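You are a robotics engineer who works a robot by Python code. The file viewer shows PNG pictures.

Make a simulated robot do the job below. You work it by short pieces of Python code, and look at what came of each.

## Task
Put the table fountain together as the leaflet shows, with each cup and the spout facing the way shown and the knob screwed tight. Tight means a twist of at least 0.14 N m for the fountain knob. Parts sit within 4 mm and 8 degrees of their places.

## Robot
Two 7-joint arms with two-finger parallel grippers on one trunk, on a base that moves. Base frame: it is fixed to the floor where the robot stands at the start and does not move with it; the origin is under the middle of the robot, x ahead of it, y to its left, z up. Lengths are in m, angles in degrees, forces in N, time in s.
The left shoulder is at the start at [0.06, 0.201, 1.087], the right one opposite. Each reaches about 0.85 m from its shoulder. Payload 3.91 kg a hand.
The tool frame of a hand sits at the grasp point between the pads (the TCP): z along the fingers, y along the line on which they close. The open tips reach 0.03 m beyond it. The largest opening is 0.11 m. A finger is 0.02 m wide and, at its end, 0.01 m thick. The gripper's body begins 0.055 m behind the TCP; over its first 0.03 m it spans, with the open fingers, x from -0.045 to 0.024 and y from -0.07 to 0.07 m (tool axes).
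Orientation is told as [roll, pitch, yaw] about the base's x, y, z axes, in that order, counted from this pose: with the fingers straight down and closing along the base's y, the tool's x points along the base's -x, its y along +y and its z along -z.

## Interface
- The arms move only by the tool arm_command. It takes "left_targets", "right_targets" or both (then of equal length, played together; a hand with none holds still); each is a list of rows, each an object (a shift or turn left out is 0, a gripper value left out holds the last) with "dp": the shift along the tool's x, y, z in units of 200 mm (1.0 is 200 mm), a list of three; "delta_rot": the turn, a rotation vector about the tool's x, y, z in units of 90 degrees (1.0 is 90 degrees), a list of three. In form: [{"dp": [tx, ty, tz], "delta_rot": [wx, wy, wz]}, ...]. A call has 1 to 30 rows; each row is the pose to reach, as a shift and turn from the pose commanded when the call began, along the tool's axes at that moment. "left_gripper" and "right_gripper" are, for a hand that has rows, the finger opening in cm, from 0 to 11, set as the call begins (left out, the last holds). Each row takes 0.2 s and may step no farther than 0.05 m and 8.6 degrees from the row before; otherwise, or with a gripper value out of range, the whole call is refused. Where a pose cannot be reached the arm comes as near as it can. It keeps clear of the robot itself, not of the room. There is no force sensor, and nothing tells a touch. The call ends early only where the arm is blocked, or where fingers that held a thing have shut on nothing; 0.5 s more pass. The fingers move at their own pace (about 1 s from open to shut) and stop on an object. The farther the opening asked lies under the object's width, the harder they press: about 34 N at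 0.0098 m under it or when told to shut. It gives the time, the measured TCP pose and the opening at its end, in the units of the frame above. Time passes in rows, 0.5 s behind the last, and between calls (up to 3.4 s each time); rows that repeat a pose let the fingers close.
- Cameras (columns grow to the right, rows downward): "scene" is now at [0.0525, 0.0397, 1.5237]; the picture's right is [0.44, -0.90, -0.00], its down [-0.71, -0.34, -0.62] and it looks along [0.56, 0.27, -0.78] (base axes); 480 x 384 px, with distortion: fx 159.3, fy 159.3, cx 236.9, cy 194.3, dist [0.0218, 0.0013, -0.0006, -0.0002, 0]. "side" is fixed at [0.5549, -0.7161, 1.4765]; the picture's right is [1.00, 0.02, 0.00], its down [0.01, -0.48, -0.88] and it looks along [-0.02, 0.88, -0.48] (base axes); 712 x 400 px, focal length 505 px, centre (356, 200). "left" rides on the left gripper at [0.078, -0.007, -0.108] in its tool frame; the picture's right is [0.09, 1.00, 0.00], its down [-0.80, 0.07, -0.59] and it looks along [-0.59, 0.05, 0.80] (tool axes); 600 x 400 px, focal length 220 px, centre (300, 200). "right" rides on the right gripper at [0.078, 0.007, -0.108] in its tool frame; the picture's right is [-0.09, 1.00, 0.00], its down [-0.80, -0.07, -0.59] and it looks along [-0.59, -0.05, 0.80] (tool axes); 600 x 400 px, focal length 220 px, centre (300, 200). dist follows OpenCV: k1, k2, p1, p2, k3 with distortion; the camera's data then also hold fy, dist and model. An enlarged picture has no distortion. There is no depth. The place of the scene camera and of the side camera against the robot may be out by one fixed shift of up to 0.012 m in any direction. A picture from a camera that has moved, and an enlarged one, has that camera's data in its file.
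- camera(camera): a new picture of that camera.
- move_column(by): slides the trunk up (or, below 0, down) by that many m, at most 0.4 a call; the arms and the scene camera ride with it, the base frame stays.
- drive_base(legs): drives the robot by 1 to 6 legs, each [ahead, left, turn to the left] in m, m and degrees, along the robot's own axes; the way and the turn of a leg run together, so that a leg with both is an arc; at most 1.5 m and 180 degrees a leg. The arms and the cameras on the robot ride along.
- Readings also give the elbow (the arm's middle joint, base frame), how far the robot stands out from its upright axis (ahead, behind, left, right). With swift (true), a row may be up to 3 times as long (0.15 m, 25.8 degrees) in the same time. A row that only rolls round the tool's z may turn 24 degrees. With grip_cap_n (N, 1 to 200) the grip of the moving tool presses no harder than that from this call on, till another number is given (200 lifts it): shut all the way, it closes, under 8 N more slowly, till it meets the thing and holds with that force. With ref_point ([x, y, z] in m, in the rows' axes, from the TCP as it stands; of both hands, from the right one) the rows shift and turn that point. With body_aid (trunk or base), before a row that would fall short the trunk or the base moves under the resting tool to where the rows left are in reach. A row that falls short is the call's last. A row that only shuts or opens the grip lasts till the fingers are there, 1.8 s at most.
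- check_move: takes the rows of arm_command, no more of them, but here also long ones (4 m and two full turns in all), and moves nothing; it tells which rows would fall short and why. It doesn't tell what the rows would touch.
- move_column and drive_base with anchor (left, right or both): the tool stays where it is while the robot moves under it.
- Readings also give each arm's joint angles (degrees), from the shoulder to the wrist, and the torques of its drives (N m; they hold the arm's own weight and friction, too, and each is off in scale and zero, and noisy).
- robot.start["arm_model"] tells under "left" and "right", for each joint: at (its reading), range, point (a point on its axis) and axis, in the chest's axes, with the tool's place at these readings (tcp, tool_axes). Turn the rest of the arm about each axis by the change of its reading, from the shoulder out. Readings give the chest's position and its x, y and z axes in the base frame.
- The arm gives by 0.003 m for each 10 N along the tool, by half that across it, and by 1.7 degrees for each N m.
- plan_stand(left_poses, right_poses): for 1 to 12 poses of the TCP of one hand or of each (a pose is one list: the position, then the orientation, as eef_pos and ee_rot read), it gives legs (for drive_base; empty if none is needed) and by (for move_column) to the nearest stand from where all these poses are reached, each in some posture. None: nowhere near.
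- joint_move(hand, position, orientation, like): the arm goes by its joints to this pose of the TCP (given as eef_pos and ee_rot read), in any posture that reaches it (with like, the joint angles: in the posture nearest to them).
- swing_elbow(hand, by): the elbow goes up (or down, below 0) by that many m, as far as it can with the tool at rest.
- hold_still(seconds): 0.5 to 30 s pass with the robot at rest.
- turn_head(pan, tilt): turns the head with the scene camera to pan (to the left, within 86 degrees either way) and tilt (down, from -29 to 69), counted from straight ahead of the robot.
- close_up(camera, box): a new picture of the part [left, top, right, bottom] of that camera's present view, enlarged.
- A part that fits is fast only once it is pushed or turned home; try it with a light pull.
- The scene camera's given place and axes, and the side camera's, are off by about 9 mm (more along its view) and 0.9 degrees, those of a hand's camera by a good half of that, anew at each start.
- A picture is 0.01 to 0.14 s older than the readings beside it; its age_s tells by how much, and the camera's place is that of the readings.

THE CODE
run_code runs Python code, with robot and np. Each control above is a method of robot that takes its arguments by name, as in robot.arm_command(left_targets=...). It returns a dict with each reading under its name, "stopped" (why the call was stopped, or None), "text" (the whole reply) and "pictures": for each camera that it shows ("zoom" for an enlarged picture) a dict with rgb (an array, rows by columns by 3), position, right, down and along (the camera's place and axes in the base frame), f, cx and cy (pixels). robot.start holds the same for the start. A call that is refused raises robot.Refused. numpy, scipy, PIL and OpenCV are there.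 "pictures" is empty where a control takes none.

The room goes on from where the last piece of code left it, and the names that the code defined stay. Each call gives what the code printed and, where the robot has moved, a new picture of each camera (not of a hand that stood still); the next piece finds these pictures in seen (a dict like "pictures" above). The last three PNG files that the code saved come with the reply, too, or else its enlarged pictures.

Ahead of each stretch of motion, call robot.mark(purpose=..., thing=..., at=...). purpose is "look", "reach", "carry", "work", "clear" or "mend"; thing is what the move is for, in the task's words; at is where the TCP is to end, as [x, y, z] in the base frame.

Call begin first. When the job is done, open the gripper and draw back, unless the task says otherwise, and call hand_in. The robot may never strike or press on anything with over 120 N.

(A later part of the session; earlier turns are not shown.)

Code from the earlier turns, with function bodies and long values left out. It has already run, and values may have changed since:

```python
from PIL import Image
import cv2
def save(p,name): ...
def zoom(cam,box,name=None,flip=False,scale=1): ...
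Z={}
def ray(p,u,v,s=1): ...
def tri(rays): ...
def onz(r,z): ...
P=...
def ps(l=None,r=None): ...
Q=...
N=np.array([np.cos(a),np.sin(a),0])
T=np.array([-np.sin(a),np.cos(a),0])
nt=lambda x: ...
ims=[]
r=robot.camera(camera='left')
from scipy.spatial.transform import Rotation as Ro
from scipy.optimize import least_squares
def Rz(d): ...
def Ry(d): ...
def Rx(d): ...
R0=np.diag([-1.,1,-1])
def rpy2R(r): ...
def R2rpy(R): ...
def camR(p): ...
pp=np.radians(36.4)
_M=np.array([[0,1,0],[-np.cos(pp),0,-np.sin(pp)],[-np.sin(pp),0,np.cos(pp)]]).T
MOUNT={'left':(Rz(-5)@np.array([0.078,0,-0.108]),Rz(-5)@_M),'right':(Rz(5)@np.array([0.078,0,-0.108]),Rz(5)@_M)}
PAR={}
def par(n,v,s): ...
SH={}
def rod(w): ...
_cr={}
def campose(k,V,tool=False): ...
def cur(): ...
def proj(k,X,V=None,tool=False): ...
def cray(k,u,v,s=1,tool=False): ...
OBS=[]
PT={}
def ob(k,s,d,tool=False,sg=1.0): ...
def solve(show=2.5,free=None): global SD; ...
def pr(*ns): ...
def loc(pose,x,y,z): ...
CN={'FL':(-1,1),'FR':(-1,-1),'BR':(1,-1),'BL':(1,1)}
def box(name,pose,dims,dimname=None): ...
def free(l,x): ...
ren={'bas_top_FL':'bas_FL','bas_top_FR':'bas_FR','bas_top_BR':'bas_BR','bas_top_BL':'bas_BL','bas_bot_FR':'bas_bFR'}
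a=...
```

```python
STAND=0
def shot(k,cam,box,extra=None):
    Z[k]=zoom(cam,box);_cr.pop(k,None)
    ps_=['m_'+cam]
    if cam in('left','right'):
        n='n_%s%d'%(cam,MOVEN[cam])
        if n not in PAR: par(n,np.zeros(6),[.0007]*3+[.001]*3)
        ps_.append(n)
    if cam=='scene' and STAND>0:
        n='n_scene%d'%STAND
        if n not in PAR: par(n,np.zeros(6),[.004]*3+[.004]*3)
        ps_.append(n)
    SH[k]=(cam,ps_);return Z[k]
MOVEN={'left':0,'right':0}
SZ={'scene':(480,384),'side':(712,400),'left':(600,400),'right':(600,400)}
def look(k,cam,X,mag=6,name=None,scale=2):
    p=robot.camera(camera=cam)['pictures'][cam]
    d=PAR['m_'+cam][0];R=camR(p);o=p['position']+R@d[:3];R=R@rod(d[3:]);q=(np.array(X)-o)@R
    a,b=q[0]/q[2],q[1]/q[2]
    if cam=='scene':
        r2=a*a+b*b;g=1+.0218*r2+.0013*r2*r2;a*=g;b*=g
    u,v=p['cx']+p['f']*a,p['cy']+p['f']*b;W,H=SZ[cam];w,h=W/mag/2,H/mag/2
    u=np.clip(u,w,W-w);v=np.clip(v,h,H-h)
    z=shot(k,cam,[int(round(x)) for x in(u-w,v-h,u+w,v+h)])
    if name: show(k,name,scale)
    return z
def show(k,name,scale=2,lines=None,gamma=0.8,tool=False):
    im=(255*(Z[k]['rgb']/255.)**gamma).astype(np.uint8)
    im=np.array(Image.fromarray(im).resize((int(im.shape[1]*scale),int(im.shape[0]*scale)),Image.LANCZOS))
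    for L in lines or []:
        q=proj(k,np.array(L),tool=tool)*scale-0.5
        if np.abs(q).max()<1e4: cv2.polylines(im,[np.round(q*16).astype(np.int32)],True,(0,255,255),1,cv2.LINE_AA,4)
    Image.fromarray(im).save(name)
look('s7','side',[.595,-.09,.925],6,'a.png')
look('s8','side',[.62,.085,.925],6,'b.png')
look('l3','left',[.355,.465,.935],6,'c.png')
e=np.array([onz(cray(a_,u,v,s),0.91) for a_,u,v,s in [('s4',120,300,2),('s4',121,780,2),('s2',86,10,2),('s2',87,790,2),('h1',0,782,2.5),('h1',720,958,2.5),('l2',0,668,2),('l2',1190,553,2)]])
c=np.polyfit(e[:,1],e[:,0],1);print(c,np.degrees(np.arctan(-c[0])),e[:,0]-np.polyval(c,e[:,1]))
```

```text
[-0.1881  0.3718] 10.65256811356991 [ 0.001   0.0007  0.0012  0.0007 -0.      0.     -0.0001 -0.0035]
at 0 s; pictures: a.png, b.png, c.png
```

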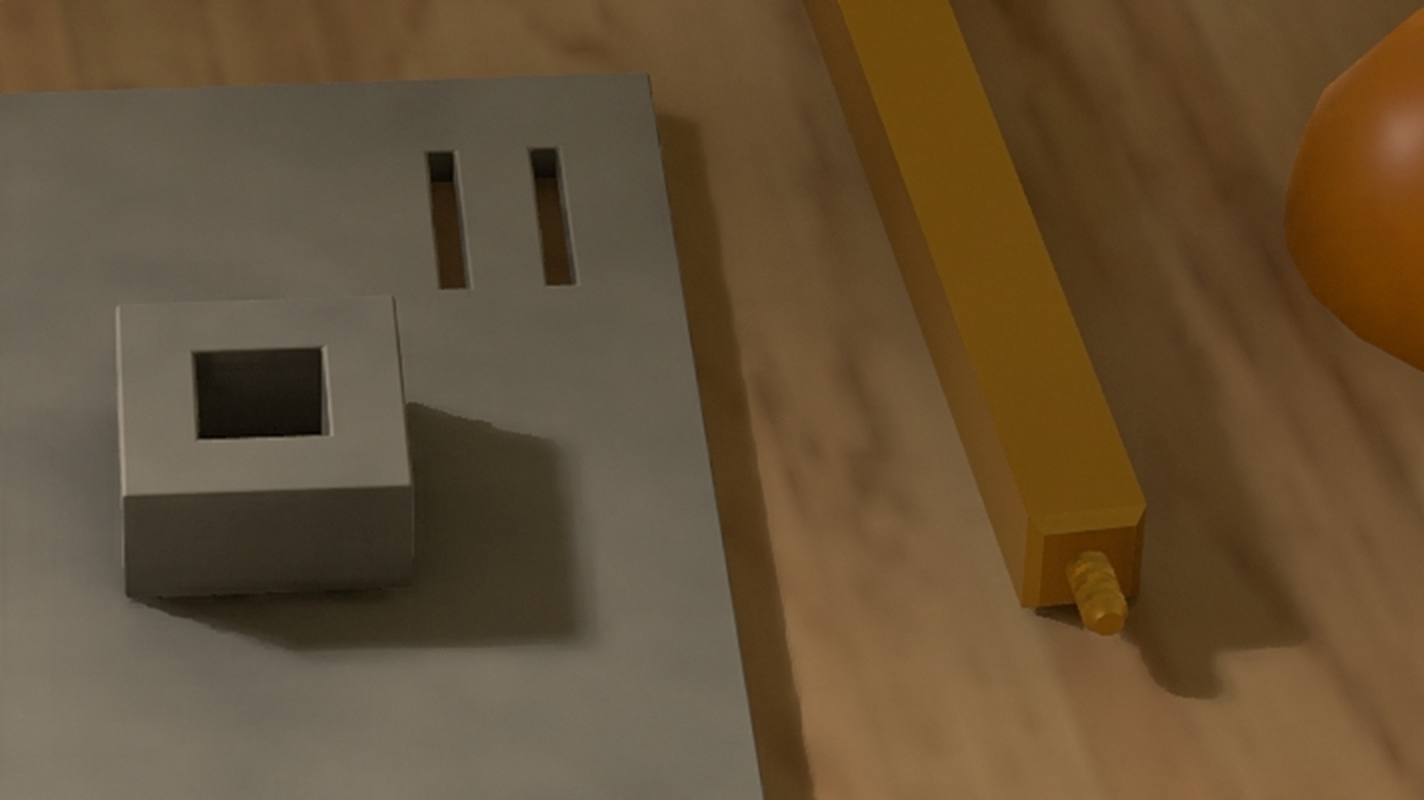

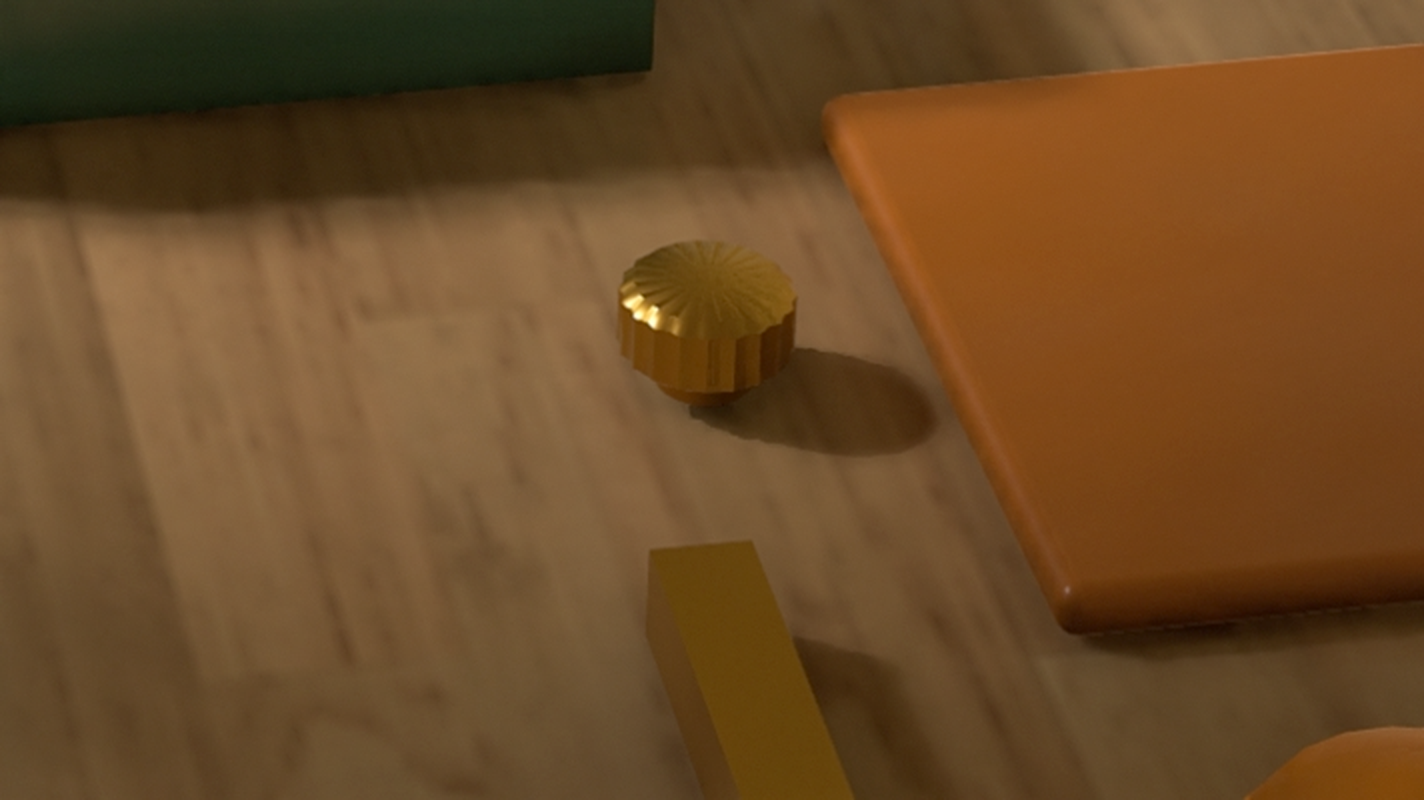

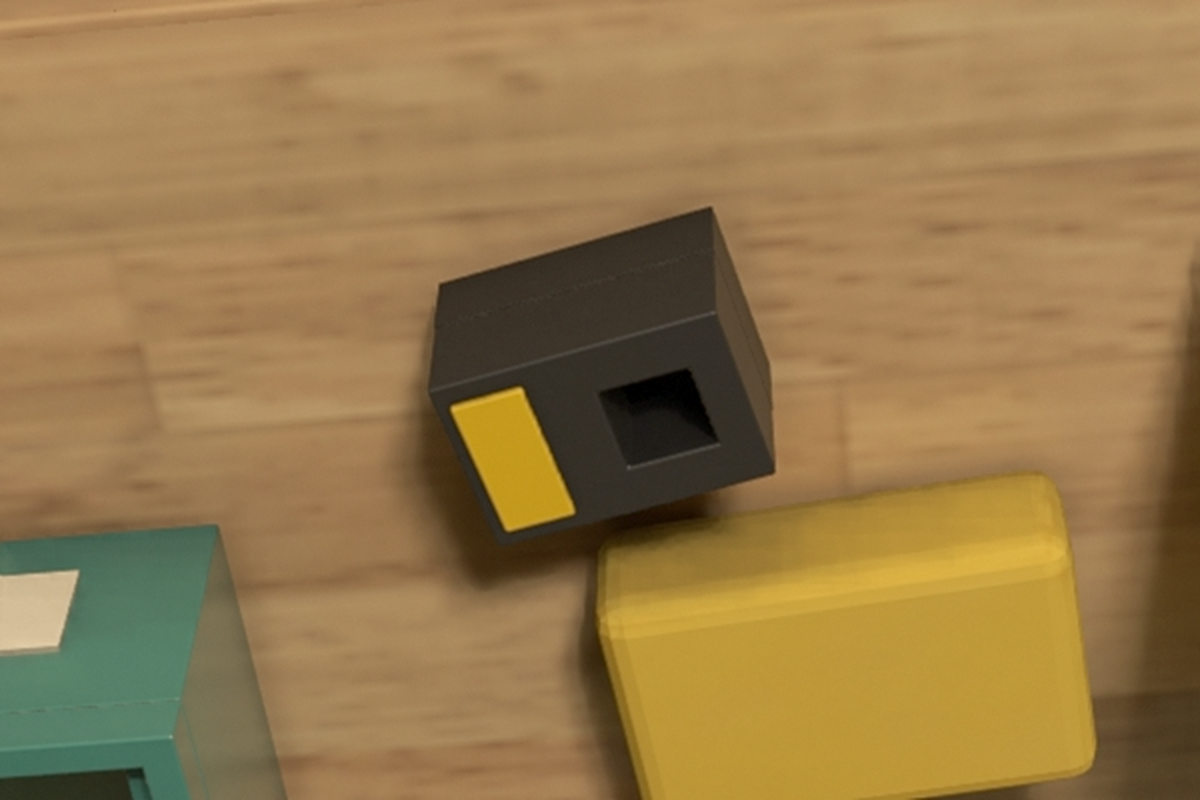

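```python
a=np.radians(10.68);N=np.array([np.cos(a),np.sin(a),0]);T=np.array([-np.sin(a),np.cos(a),0]);UP=np.array([0,0,1.])
def W(n,t,z): return n*N+t*T+z*UP
for n in [n for n in PAR if n.startswith(('p_cov','p_boss','p_ris'))]: del PAR[n]
OBS[:]=[o for o in OBS if not o[3].startswith('ris_R')]
box('cov',[.5197,-.115,4.4],[.1536,.204,.005]);box('ris',[.63,-.033,10.1],[.0155,.16,.0155])
def sub(name,parent,v,zpar=None):
    par(name,v,.02)
    for c,(i,j) in CN.items():
        PT[name+'_'+c]=lambda V,i=i,j=j:loc(V[parent],V[name][0]+i*V[name][2]/2,V[name][1]+j*V[name][3]/2,V['zc'][0]+(V[name][4] if zpar is None else V[zpar[0]][zpar[1]]))
sub('boss','cov',[.016,.014,.037,.037,.023]);sub('bh','cov',[.016,.014,.017,.017],('boss',4));sub('ph','pump',[0,.01,.017,.017],('pump_d',2))
ob('s7',2,{'boss_FL':(116,305),'boss_BL':(394,295),'boss_BR':(413,484),'boss_FR':(122,497),'bh_FL':(192,351),'bh_BL':(326,346),'bh_BR':(331,435),'bh_FR':(196,440),'cov_BL':(649,73),'ris_RF':(1028,514),'ris_RB':(1145,504),'ris_bRF':(1022,606)})
ob('s8',2,{'ris_LF':(649,549),'ris_LB':(752,540)})
ob('l3',2,{'pump_FL':(717,312),'pump_BL':(775,472),'pump_FR':(428,391),'pump_BR':(499,547),'pump_bFL':(711,206),'pump_bFR':(439,283),'ph_FL':(692,367),'ph_BL':(720,445),'ph_BR':(628,469),'ph_FR':(597,392)})
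mp={'ris_LF':'ris_FL','ris_LB':'ris_BL','ris_RF':'ris_FR','ris_RB':'ris_BR','ris_bRF':'ris_bFR'}
OBS[:]=[(o[0],o[1],o[2],mp.get(o[3],o[3]),o[4],o[5]) for o in OBS]
solve();pr('zc','bas','cov','cov_d','boss','bh','ris','ris_d','pump','pump_d','ph')
look('l4','left',[.528,.308,.925],6,'a.png')
shot('r3','right',[290,0,600,130]);show('r3','b.png',2.5)
shot('l5','left',[150,0,600,200]);show('l5','c.png',2.5)
```

```text
rms 0.42813593426003566
zc [0.9098] +- [0.002]
bas [ 0.5124  0.3016 10.6717] +- [0.0016 0.001  0.1246]
cov [ 0.5193 -0.115   4.3144] +- [0.0016 0.0009 0.1251]
cov_d [0.1537 0.2036 0.0057] +- [0.0007 0.0007 0.0007]
boss [0.0159 0.0145 0.0378 0.0375 0.0236] +- [0.0003 0.0005 0.0003 0.0004 0.0007]
bh [0.0159 0.0147 0.0179 0.0175] +- [0.0003 0.0005 0.0003 0.0004]
ris [ 0.6294 -0.0323  9.9802] +- [0.0019 0.001  0.1389]
ris_d [0.0159 0.158  0.0155] +- [0.0003 0.0006 0.0004]
pump [ 0.3554  0.4653 23.2259] +- [0.0014 0.0011 0.2573]
pump_d [0.035  0.0516 0.035 ] +- [0.0003 0.0003 0.0004]
ph [0.0002 0.0101 0.0171 0.017 ] +- [0.0003 0.0002 0.0004 0.0004]
at 0 s; pictures: a.png, b.png, c.png
```

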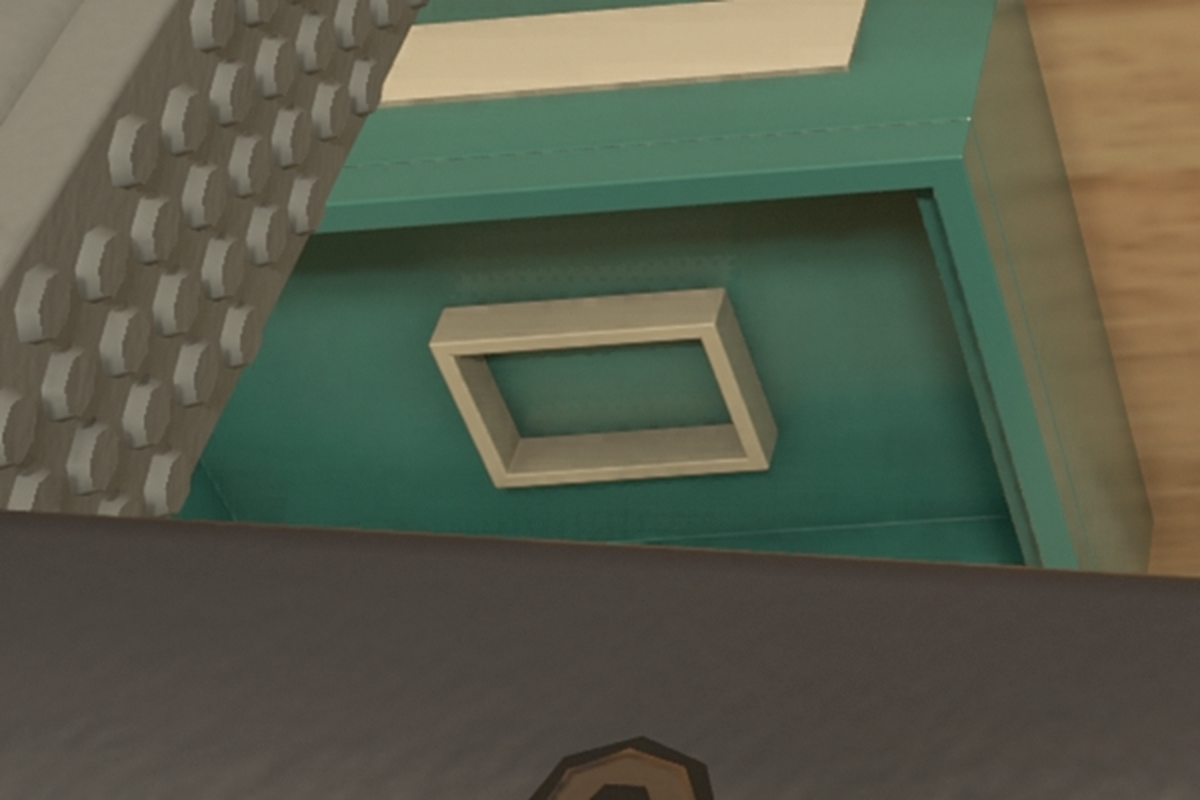

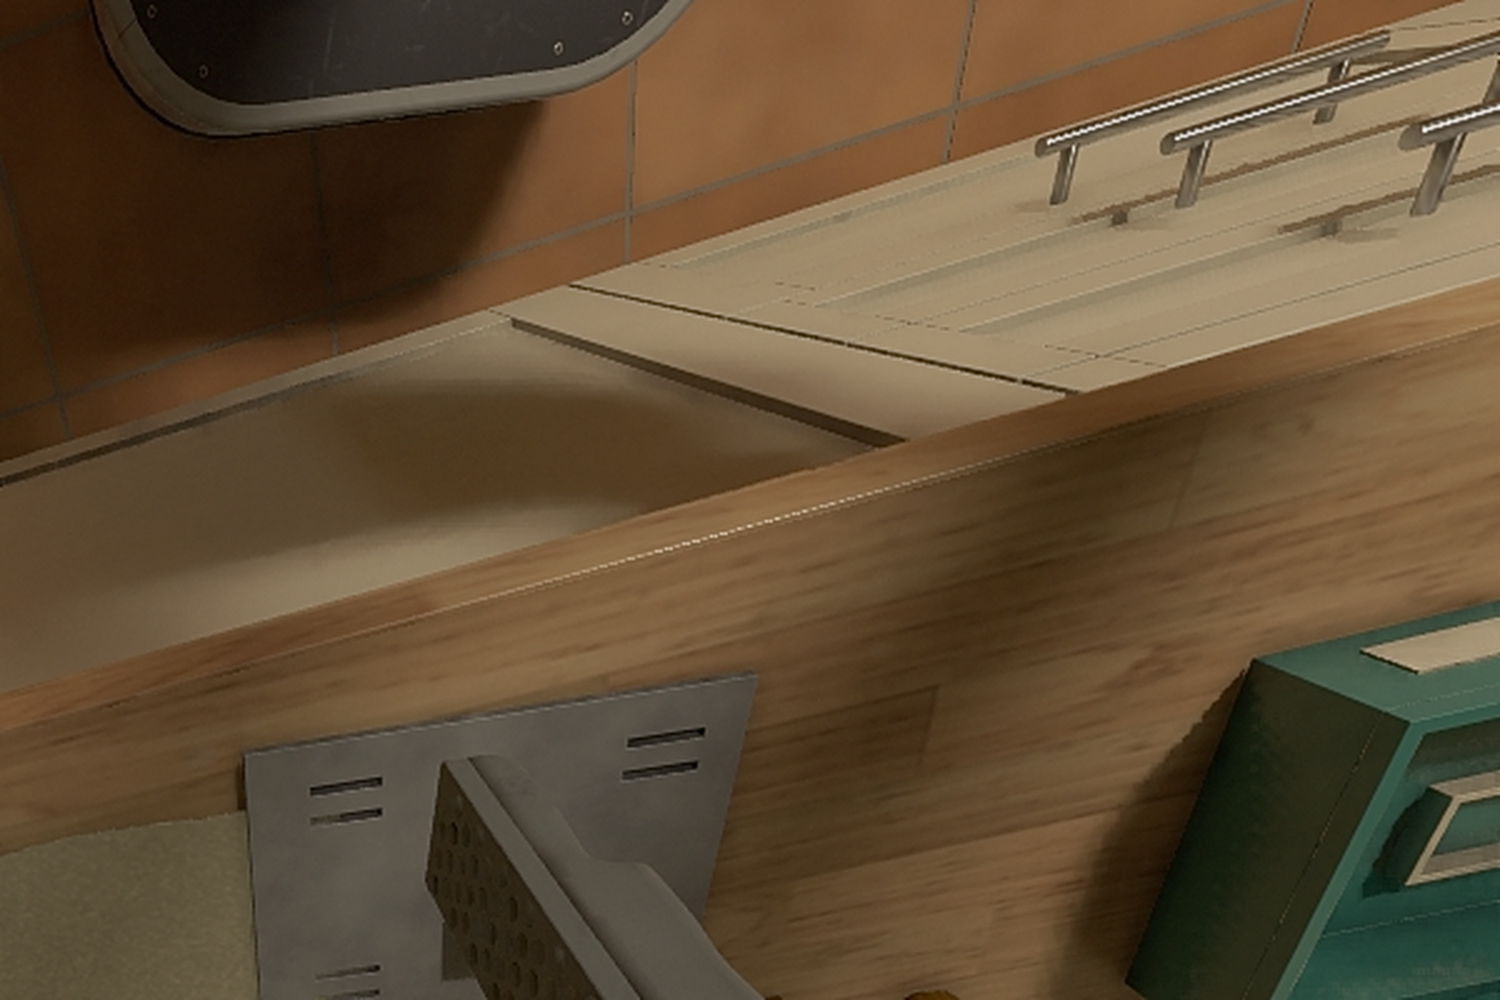

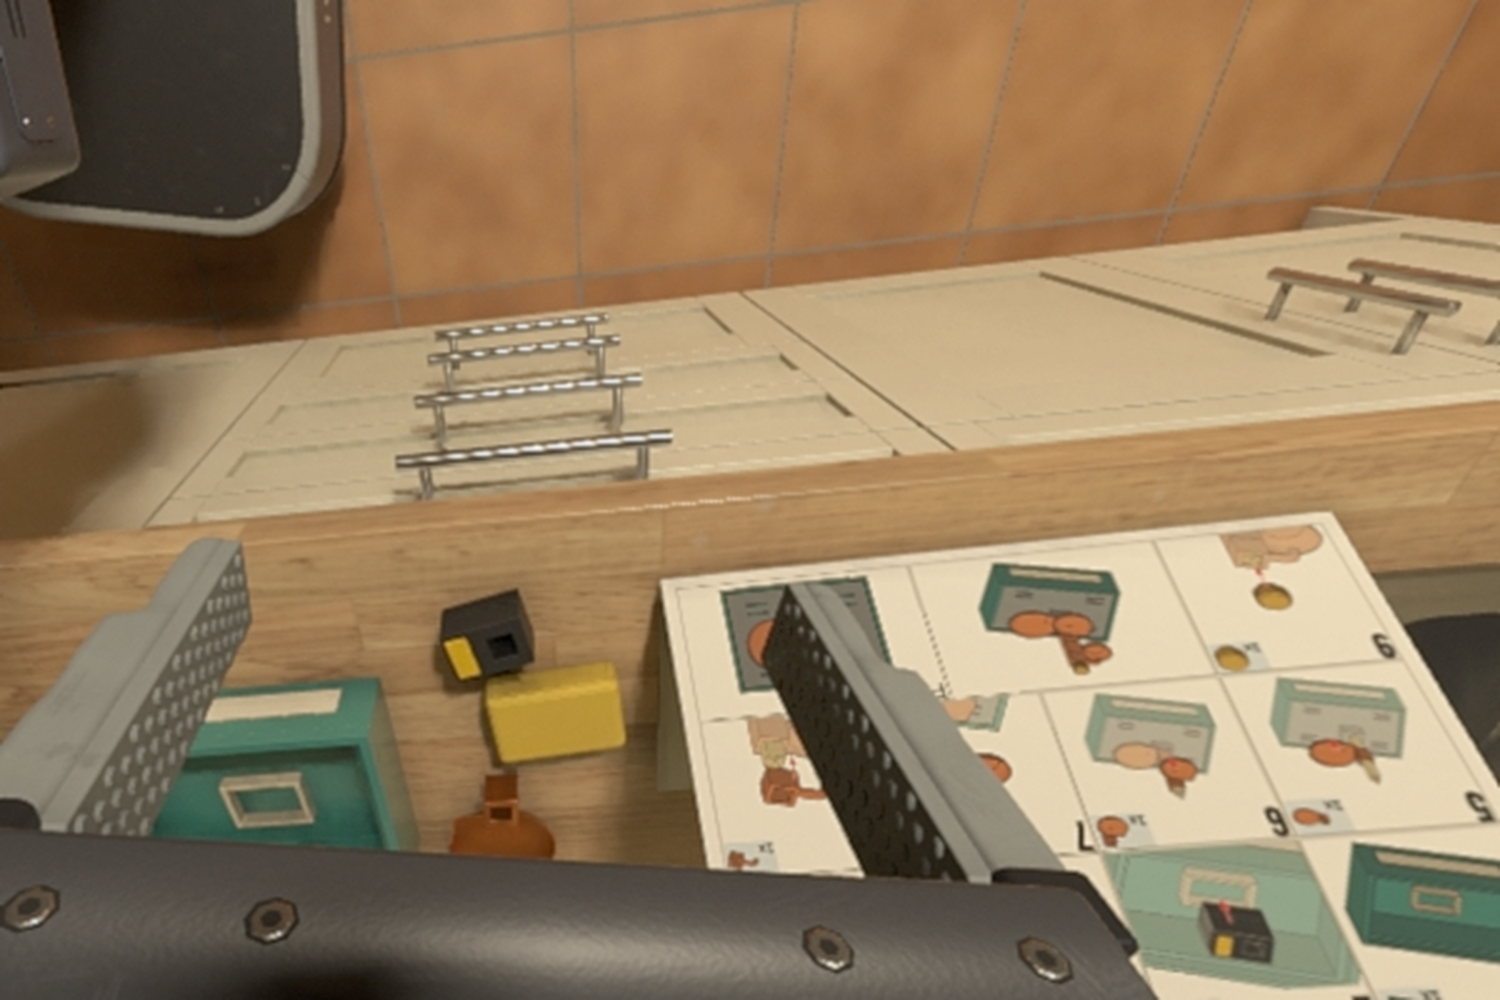

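```python
par('fi',[.037,.053,.006],.02)
for c,(i,j) in CN.items():
    PT['fi_'+c]=lambda V,i=i,j=j:loc(V['bas'],V['fr'][0]+i*V['fi'][0]/2,V['fr'][1]+j*V['fi'][1]/2,V['zc'][0]+V['fr'][4])
    PT['fr_b'+c]=lambda V,i=i,j=j:loc(V['bas'],V['fr'][0]+i*V['fr'][2]/2,V['fr'][1]+j*V['fr'][3]/2,V['zc'][0]+V['fi'][2])
ob('l4',2,{'fr_FL':(714,323),'fr_FR':(429,346),'fr_BR':(496,488),'fr_BL':(769,469),'fi_FL':(700,338),'fi_FR':(453,357),'fi_BR':(506,474),'fi_BL':(746,457),'fr_bFL':(723,287),'fr_bFR':(443,309),'bas_FL':(962,156)})
solve();pr('fr','fi','bas')
def ct(*o):
    x,e=tri([cray(*a) for a in o]);return x,np.round(e,4)
for nm,o in {'h1':[('l5',437,335,2.5),('r3',1042,148,2.5)],'h1b':[('l5',607,317,2.5),('r3',1388,38,2.5)],'h2':[('l5',429,359,2.5),('r3',1168,144,2.5)],'h3':[('l5',416,402,2.5),('r3',1410,134,2.5)],
 'cab':[('l5',305,340,2.5),('r3',569,286,2.5)],'bscr1':[('l5',219,207,2.5),('r3',558,48,2.5)],'bscr2':[('l5',257,198,2.5),('r3',627,17,2.5)],
 'pressbowl':[('s5',735,440,2),('h5',326,672,2.5)],'pressdisc':[('s5',806,255,2),('h5',370,491,2.5)],'lever':[('s5',817,18,2),('h5',430,257,2.5)],'pressFL':[('s5',592,622,2),('h5',196,872,2.5)],'pressFR':[('s5',645,735,2),('h5',358,900,2.5)],
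 'blender':[('s5',1333,390,2),('h5',1087,435,2.5)],'orange':[('s2',1057,320,2),('h2',589,176,2.5)],'knob':P['knob'],'glass_top':P['glass_top'],'glass_bot':P['glass_bot'],'lem1':Q['lem1'],'lem2':Q['lem2'],'bot_top':Q['bot_top'],'noz':Q['noz'],'leaf_TR':Q['leaf_TR'],'leaf_BR':Q['leaf_BR'],'leaf_BL':Q['leaf_BL'],'leaf_foot':Q['leaf_foot']}.items():
    x,e=ct(*o);print(nm,x,nt(x),e)
zz=ct(('l5',219,207,2.5),('r3',558,48,2.5))[0][2]
print([onz(cray('l5',u,v,2.5),zz)[:2] for u,v in [(60,215),(150,228),(240,234),(290,205),(315,150),(322,80),(318,10)]])
print([onz(cray('r3',u,v,2.5),zz)[:2] for u,v in [(95,0),(125,70),(175,118),(225,131),(400,117),(560,92),(640,50)]])
print([onz(cray('l5',u,v,2.5),0.06)[:2] for u,v in [(343,10),(343,100),(335,170)]])
for n in('bas','pump','cov','ris','cupL','cupM','cupS','spout'): print(n,nt(np.r_[PAR[n][0][:2],0])[:2],PAR[n][0][2]-10.68)
print('sponge',[nt(onz(cray('l1',u,v,2),0.932)) for u,v in [(843,365),(1133,318),(1145,460),(878,498)]])
print('glass r',[nt(onz(cray('s3',u,v,2),1.0)) for u,v in [(712,160),(899,160)]])
print('press bowl',[nt(onz(cray('s5',u,v,2),1.07)) for u,v in [(652,437),(821,447)]])
print('bottle',[nt(onz(cray('s3',u,v,2),.915)) for u,v in [(1108,380),(1298,388)]])
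print('wall',[nt(onz(cray('h3',u,v,2.5),.91)) for u,v in [(10,82),(1190,262)]])
```

```text
rms 0.4305725192810214
fr [0.0158 0.0038 0.0447 0.0608 0.0184] +- [0.0004 0.0004 0.0004 0.0003 0.0005]
fi [0.0366 0.0532 0.008 ] +- [0.0006 0.0005 0.0006]
bas [ 0.5123  0.3018 10.7131] +- [0.0016 0.001  0.1134]
h1 [0.299  0.3944 0.4025] [0.3669 0.3322 0.4025] [0.0014 0.0014]
h1b [0.2612 0.5866 0.4098] [0.3654 0.528  0.4098] [0.0009 0.0009]
h2 [0.2991 0.3932 0.5065] [0.3668 0.331  0.5065] [0.0008 0.0008]
h3 [0.2988 0.3927 0.6499] [0.3664 0.3305 0.6499] [0.0003 0.0003]
cab [0.3768 0.1854 0.1598] [0.4047 0.1124 0.1598] [0.0009 0.0009]
bscr1 [0.2086 0.1112 0.2488] [0.2256 0.0706 0.2488] [0.001 0.001]
bscr2 [0.1952 0.1593 0.2497] [0.2213 0.1204 0.2497] [0.0012 0.0012]
pressbowl [0.7254 0.1272 1.0957] [ 0.7364 -0.0094  1.0957] [0.0005 0.0005]
pressdisc [0.7582 0.1335 1.2194] [ 0.7698 -0.0094  1.2194] [0.0004 0.0004]
lever [0.7468 0.1321 1.3567] [ 0.7584 -0.0086  1.3567] [0.0008 0.0008]
pressFL [0.6444 0.1855 0.918 ] [0.6676 0.0628 0.918 ] [0.0002 0.0002]
pressFR [0.6706 0.0412 0.9205] [ 0.6666 -0.0838  0.9205] [0.0011 0.0011]
blender [ 0.8533 -0.2566  1.2895] [ 0.791  -0.4103  1.2895] [0.0005 0.0005]
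orange [ 0.7123 -0.035   0.9181] [ 0.6935 -0.1664  0.9181] [0.0003 0.0003]
knob [0.6204 0.1144 0.9282] [ 0.6308 -0.0025  0.9282] [0.0004 0.0004]
glass_top [0.6888 0.6415 1.0003] [0.7958 0.5028 1.0003] [0.0006 0.0006]
glass_bot [0.6895 0.6429 0.9103] [0.7967 0.504  0.9103] [0.001 0.001]
lem1 [0.682  0.7806 0.9319] [0.8149 0.6407 0.9319] [0.0012 0.0012]
lem2 [0.6678 0.8809 0.9336] [0.8195 0.7419 0.9336] [0.001 0.001]
bot_top [0.832  0.6333 1.1072] [0.935  0.4682 1.1072] [0. 0.]
noz [0.7309 0.6175 1.0814] [0.8326 0.4713 1.0814] [0.0003 0.0003]
leaf_TR [0.4615 0.6027 1.174 ] [0.5652 0.5067 1.174 ] [0.0002 0.0002]
leaf_BR [0.3152 0.5697 0.9149] [0.4154 0.5014 0.9149] [0.0008 0.0008]
leaf_BL [0.2349 0.9503 0.9153] [0.4069 0.8903 0.9153] [0.0011 0.0011]
leaf_foot [0.5023 0.6106 0.9109] [0.6068 0.5069 0.9109] [0.0008 0.0008]
[array([ 0.2331, -0.0873]), array([0.2378, 0.0215]), array([0.2347, 0.1332]), array([0.198 , 0.1986]), array([0.1393, 0.233 ]), array([0.0729, 0.2451]), array([0.0133, 0.2443])]
[array([ 0.1483, -0.2397]), array([ 0.1907, -0.2194]), array([ 0.2235, -0.1816]), array([ 0.2354, -0.1423]), array([ 0.2399, -0.0049]), array([0.2364, 0.1179]), array([0.2168, 0.1742])]
[array([-0.0033,  0.2397]), array([0.0886, 0.2358]), array([0.1688, 0.2212])]
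bas [0.5594 0.2016] 0.03305235498991799
pump [0.4355 0.3915] 12.531527059352104
cov [ 0.489  -0.2092] -6.35624989302502
ris [ 0.6126 -0.1484] -0.691052172606442
cupL [0.5909 0.3845] -4.135101123558896
cupM [0.6628 0.6353] 14.517027203314019
cupS [0.7687 0.2368] 25.545727126315818
spout [0.891  0.5576] -22.01229677344846
sponge [array([0.4855, 0.3849, 0.932 ]), array([0.476 , 0.4743, 0.932 ]), array([0.5349, 0.4779, 0.932 ]), array([0.5432, 0.39  , 0.932 ])]
glass r [array([0.7632, 0.5073, 1.    ]), array([0.8277, 0.4966, 1.    ])]
press bowl [array([0.7028, 0.0601, 1.07  ]), array([0.8139, 0.0246, 1.07  ])]
bottle [array([0.9093, 0.4887, 0.915 ]), array([0.9741, 0.4704, 0.915 ])]
wall [array([0.9829, 0.9183, 0.91  ]), array([0.9857, 0.2232, 0.91  ])]
at 0 s; pictures: none, as the robot has not moved
```

```python
from scipy.spatial.transform import Slerp
from scipy.ndimage import uniform_filter1d
CMD={'left':[np.array([.1724,.4608,1.2138]),R0.copy()],'right':[np.array([.3262,-.2944,1.2227]),R0.copy()]}
LAST=dict(robot.start);LOG=[]
def rv(R): return Ro.from_matrix(R).as_rotvec(degrees=True)
def mkpath(h,wps,v=0.035,w=7.8,smooth=2.0,start=None):
    """wps: (p,R[,v]) ; returns one pose per row, corners blended"""
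    p0,Ra=start or CMD[h];ps_=[p0];Rs=[Ra];ts=[0.]
    for wp in wps:
        p=np.array(wp[0],float);R=wp[1] if wp[1] is not None else Rs[-1];vv=wp[2] if len(wp)>2 else v
        ts.append(ts[-1]+max(np.linalg.norm(p-ps_[-1])/vv,np.linalg.norm(rv(Rs[-1].T@R))/w,1e-3));ps_.append(p);Rs.append(R)
    n=int(np.ceil(ts[-1]+smooth-1e-6));ts=np.array(ts)*(n-smooth)/ts[-1] if n>smooth else np.array(ts)
    sl=Slerp(ts,Ro.from_matrix(np.array(Rs)));ps_=np.array(ps_);out=[]
    for i in range(1,n+1):
        tt=np.clip(np.linspace(i-smooth,i,21),0,ts[-1])
        out.append((np.array([np.interp(tt,ts,ps_[:,j]).mean() for j in range(3)]),sl(tt).mean().as_matrix()))
    out[-1]=(ps_[-1],Rs[-1]);return out
def torows(h,path):
    p0,Ra=CMD[h]
    return [{'dp':(Ra.T@(p-p0)/0.2).tolist(),'delta_rot':(rv(Ra.T@R)/90).tolist()} for p,R in path]
def report(h,r):
    global LAST;LAST=r
    e=np.array(r[h+'_eef_pos'])-CMD[h][0];er=rv(rpy2R(r[h+'_ee_rot'])@CMD[h][1].T);LOG.append((h,e,er))
    print(h,'t',r['clock'],'stop',r['stopped'],'pos',r[h+'_eef_pos'],'err mm',(e*1e3).round(1),'rot err',er.round(2),'gap',r[h+'_finger_gap'])
    print('   q',r[h+'_joint angles'],'tq',r[h+'_joint torques'],'elbow nt',nt(np.array(r[h+'_elbow'])).round(3),'chest z',r['chest position'][2])
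def play(h,path,grip=None,**kw):
    assert len(path)<=30,len(path)
    k={h+'_targets':torows(h,path)}
    if grip is not None:k[h+'_gripper']=grip
    r=robot.arm_command(**k,**kw);CMD[h]=[path[-1][0].copy(),path[-1][1].copy()];MOVEN[h]+=1;report(h,r)
    if r['stopped']: print(r['text'])
    return r
def go(h,wps,grip=None,v=0.035,w=7.8,smooth=2.0,**kw): return play(h,mkpath(h,wps,v,w,smooth),grip,**kw)
def chk(h,path): print(len(path),robot.check_move(**{h+'_targets':torows(h,path)})['text'])
def gripto(h,g,**kw): return play(h,[tuple(CMD[h])],g,**kw)
pu=PAR['pump'][0];Rp=Rz(pu[2])@R0
path=mkpath('left',[([pu[0]-.01,pu[1]-.003,1.04],Rp),([pu[0],pu[1],1.0],Rp,.02)]);chk('left',path)
robot.mark(purpose='reach',thing='pump',at=[pu[0],pu[1],0.957])
r=play('left',path,7.5);print(r['text'])
look('l6','left',[pu[0],pu[1],.935],3.5,'a.png')
shot('l7','left',[100,60,500,327]);show('l7','b.png',2.5)
```

```text
12 every row is in reach
left t 3.4 stop None pos [0.3539, 0.466, 1.0004] err mm [-1.5  0.6  0.4] rot err [ 0.18  0.08 -0.11] gap 0.0747
   q [43.9, 12.9, 10.3, 101.4, -22.9, 56.4, 0.3] tq [-2.55, -12.43, 2.83, -4.83, 0.11, 0.16, 0.02] elbow nt [0.176 0.334 1.38 ] chest z 1.0864
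clock: 3.4
left_eef_pos: [0.3539, 0.466, 1.0004]
left_ee_rot: [0.2, 0.0, 23.1]
left_finger_gap: 0.0747
left_joint angles: [43.9, 12.9, 10.3, 101.4, -22.9, 56.4, 0.3]
left_joint torques: [-2.55, -12.43, 2.83, -4.83, 0.11, 0.16, 0.02]
left_elbow: [0.1111, 0.3604, 1.3795]
right_eef_pos: [0.3279, -0.2939, 1.2226]
right_ee_rot: [-0.1, 0.2, 0.0]
right_finger_gap: 0.1102
right_joint angles: [13.8, -7.8, 17.2, 94.3, -17.8, 94.1, 2.1]
right_joint torques: [-0.77, -7.37, 1.85, -4.86, -0.01, 0.01, 0.01]
right_elbow: [0.0165, -0.3065, 1.4081]
left joints allow a turn about the tool's z of: [180.0, -180.0]
trunk travel left (down, up): [-0.531, 0.059]
robot x, y, heading: [-0.0007, 0.0007, 0.2]
stands out: [0.408, 0.287, 0.527, 0.365]
chest position: [0.0008, -0.0002, 1.0864]
chest axes: [[1.0, 0.0, -0.001], [0.0, 1.0, -0.0004], [0.001, 0.0004, 1.0]]
head pan, tilt: [25.8, 51.6]
at 3 s; pictures: scene, left, side, a.png, b.png
```

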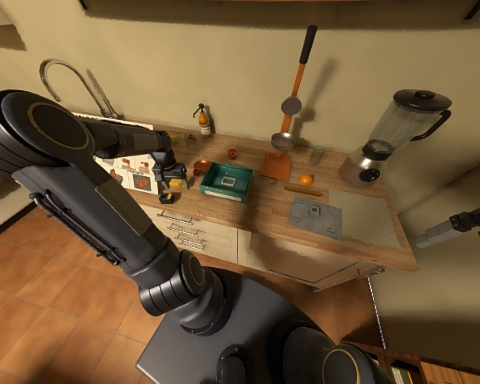

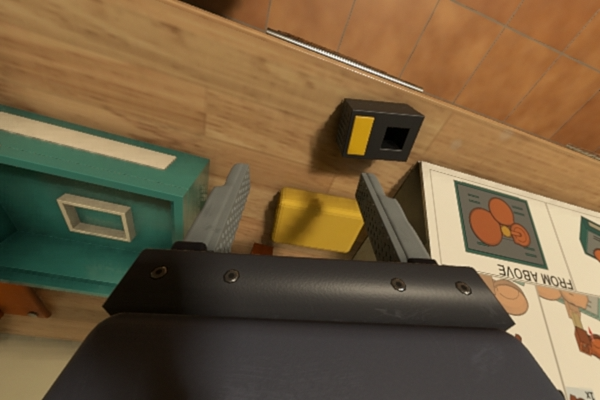

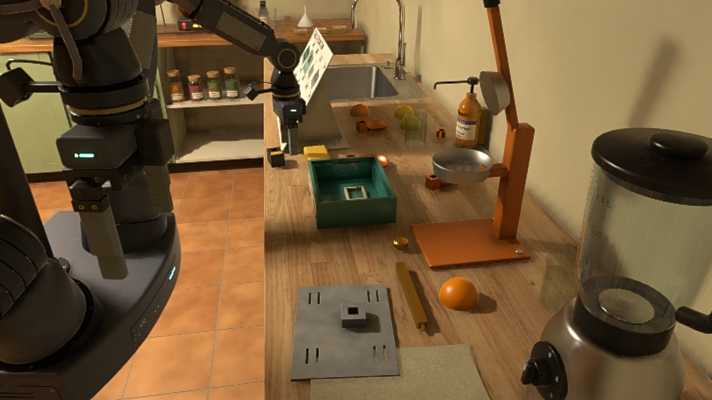

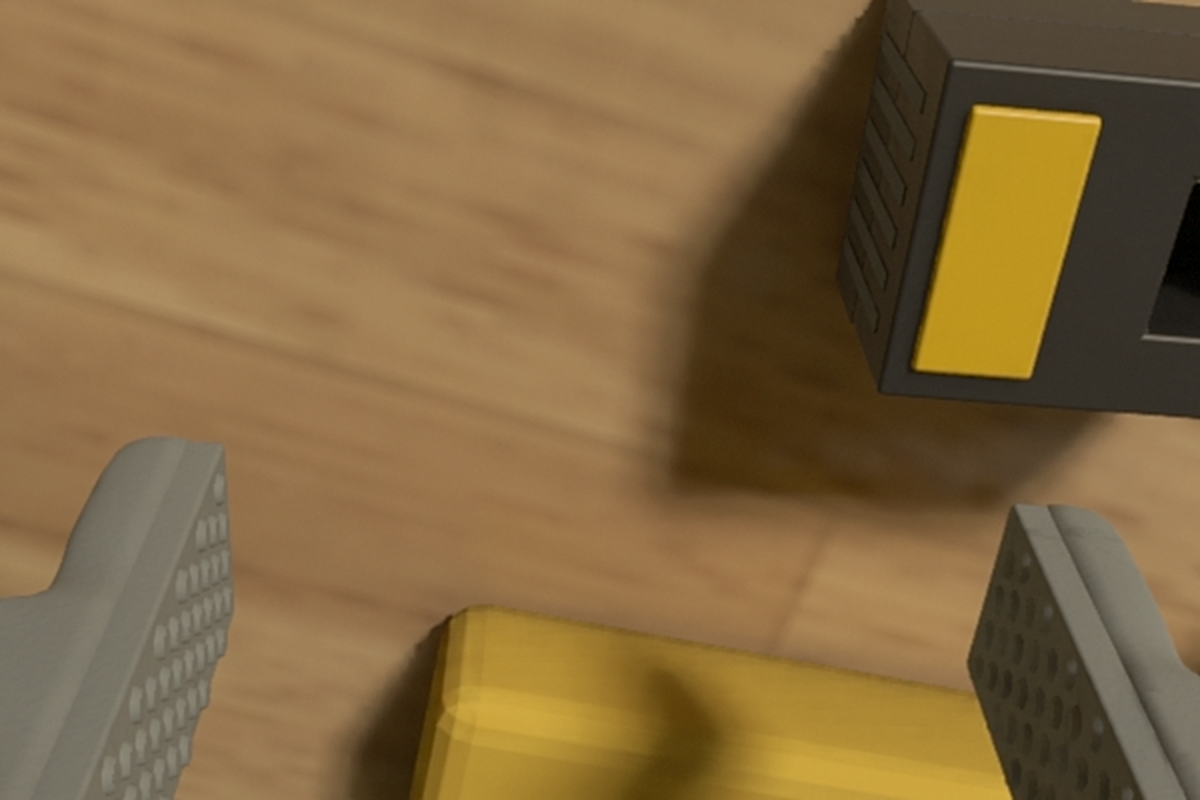

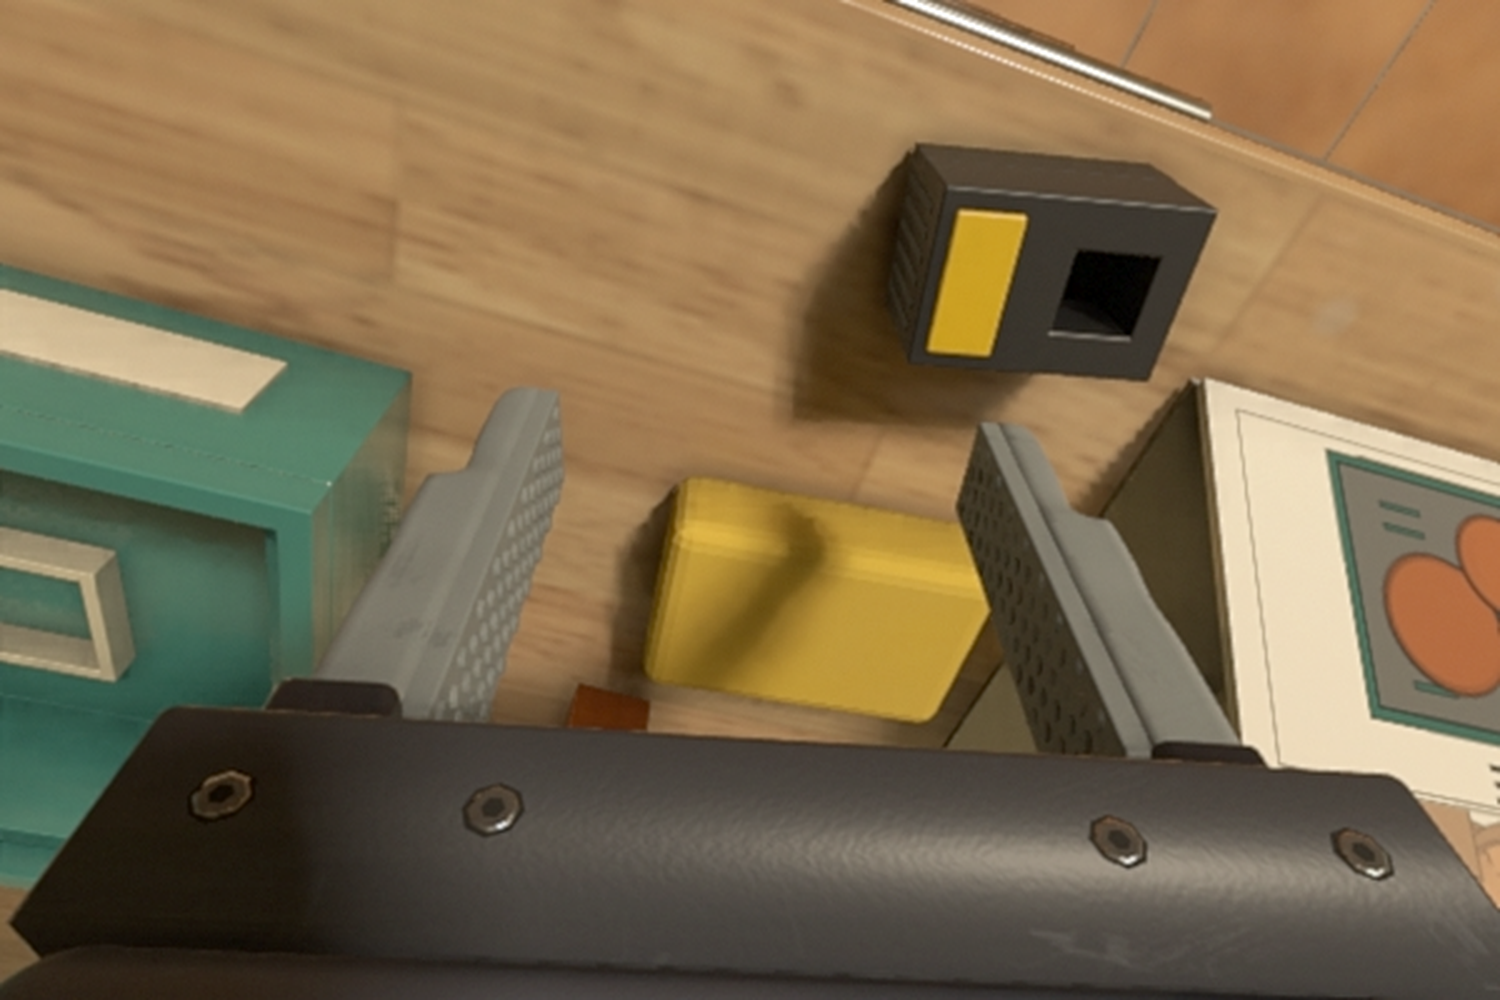

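```python
def recube(new,old,pose):
    box(new,pose,None,old+'_d')
recube('pump2','pump',[.32,.495,24])
for c,(i,j) in CN.items(): PT['ph2_'+c]=lambda V,i=i,j=j:loc(V['pump2'],V['ph'][0]+i*V['ph'][2]/2,V['ph'][1]+j*V['ph'][3]/2,V['zc'][0]+V['pump_d'][2])
ob('l7',2.5,{'pump2_FR':(947,186),'pump2_FL':(1217,209),'pump2_BL':(1147,381),'pump2_BR':(909,362),'pump2_bFR':(916,143),'pump2_bFL':(1151,164),'ph2_FR':(1074,249),'ph2_FL':(1163,255),'ph2_BL':(1132,338),'ph2_BR':(1049,333),'bas_FL':(310,513),'bas_bFL':(412,372),'fr_FL':(96,574),'fr_BL':(116,682),'fr_bFL':(115,549),'cupL_bFL':(649,698),'cupL_bFR':(579,685)})
solve();pr('pump','pump2','pump_d','ph','bas','fr','m_left','n_left1','zc')
print(nt(np.r_[PAR['pump2'][0][:2],0]))
def outline(n,b=''): 
    V=cur();return [PT[f'{n}_{b}{c}'](V) for c in CN]
LL=[outline(n) for n in('bas','fr','pump2','cov','boss','ris','cupL','cupM','cupS','spout')]
shot('s9','side',[235,40,475,235]);show('s9','a.png',2,LL)
shot('s10','side',[280,230,500,390]);show('s10','b.png',2,LL)
shot('l8','left',[410,140,600,280]);Image.fromarray(Z['l8']['rgb'][::-1,::-1]).resize((1200,800)).save('c.png')
```

```text
rms 0.44879328894934967
pump [ 0.3559  0.4656 23.2181] +- [0.0011 0.0007 0.2528]
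pump2 [ 0.3092  0.5068 23.3614] +- [0.0009 0.0009 0.3826]
pump_d [0.0352 0.0516 0.0348] +- [0.0003 0.0003 0.0004]
ph [0.0002 0.0101 0.0171 0.0171] +- [0.0002 0.0002 0.0003 0.0003]
bas [ 0.5128  0.3018 10.7125] +- [0.0013 0.0007 0.1106]
fr [0.0159 0.0039 0.0448 0.0609 0.0184] +- [0.0004 0.0003 0.0004 0.0003 0.0004]
m_left [-0.0029 -0.0062  0.0018 -0.0061 -0.0017  0.0007] +- [0.0003 0.0005 0.0013 0.0021 0.0018 0.0014]
n_left1 [ 0.0001 -0.0001 -0.0001 -0.0001 -0.0002 -0.    ] +- [0.0006 0.0006 0.0006 0.001  0.001  0.001 ]
zc [0.9097] +- [0.0017]
[0.3978 0.4407 0.    ]
at 3 s; pictures: a.png, b.png, c.png
```

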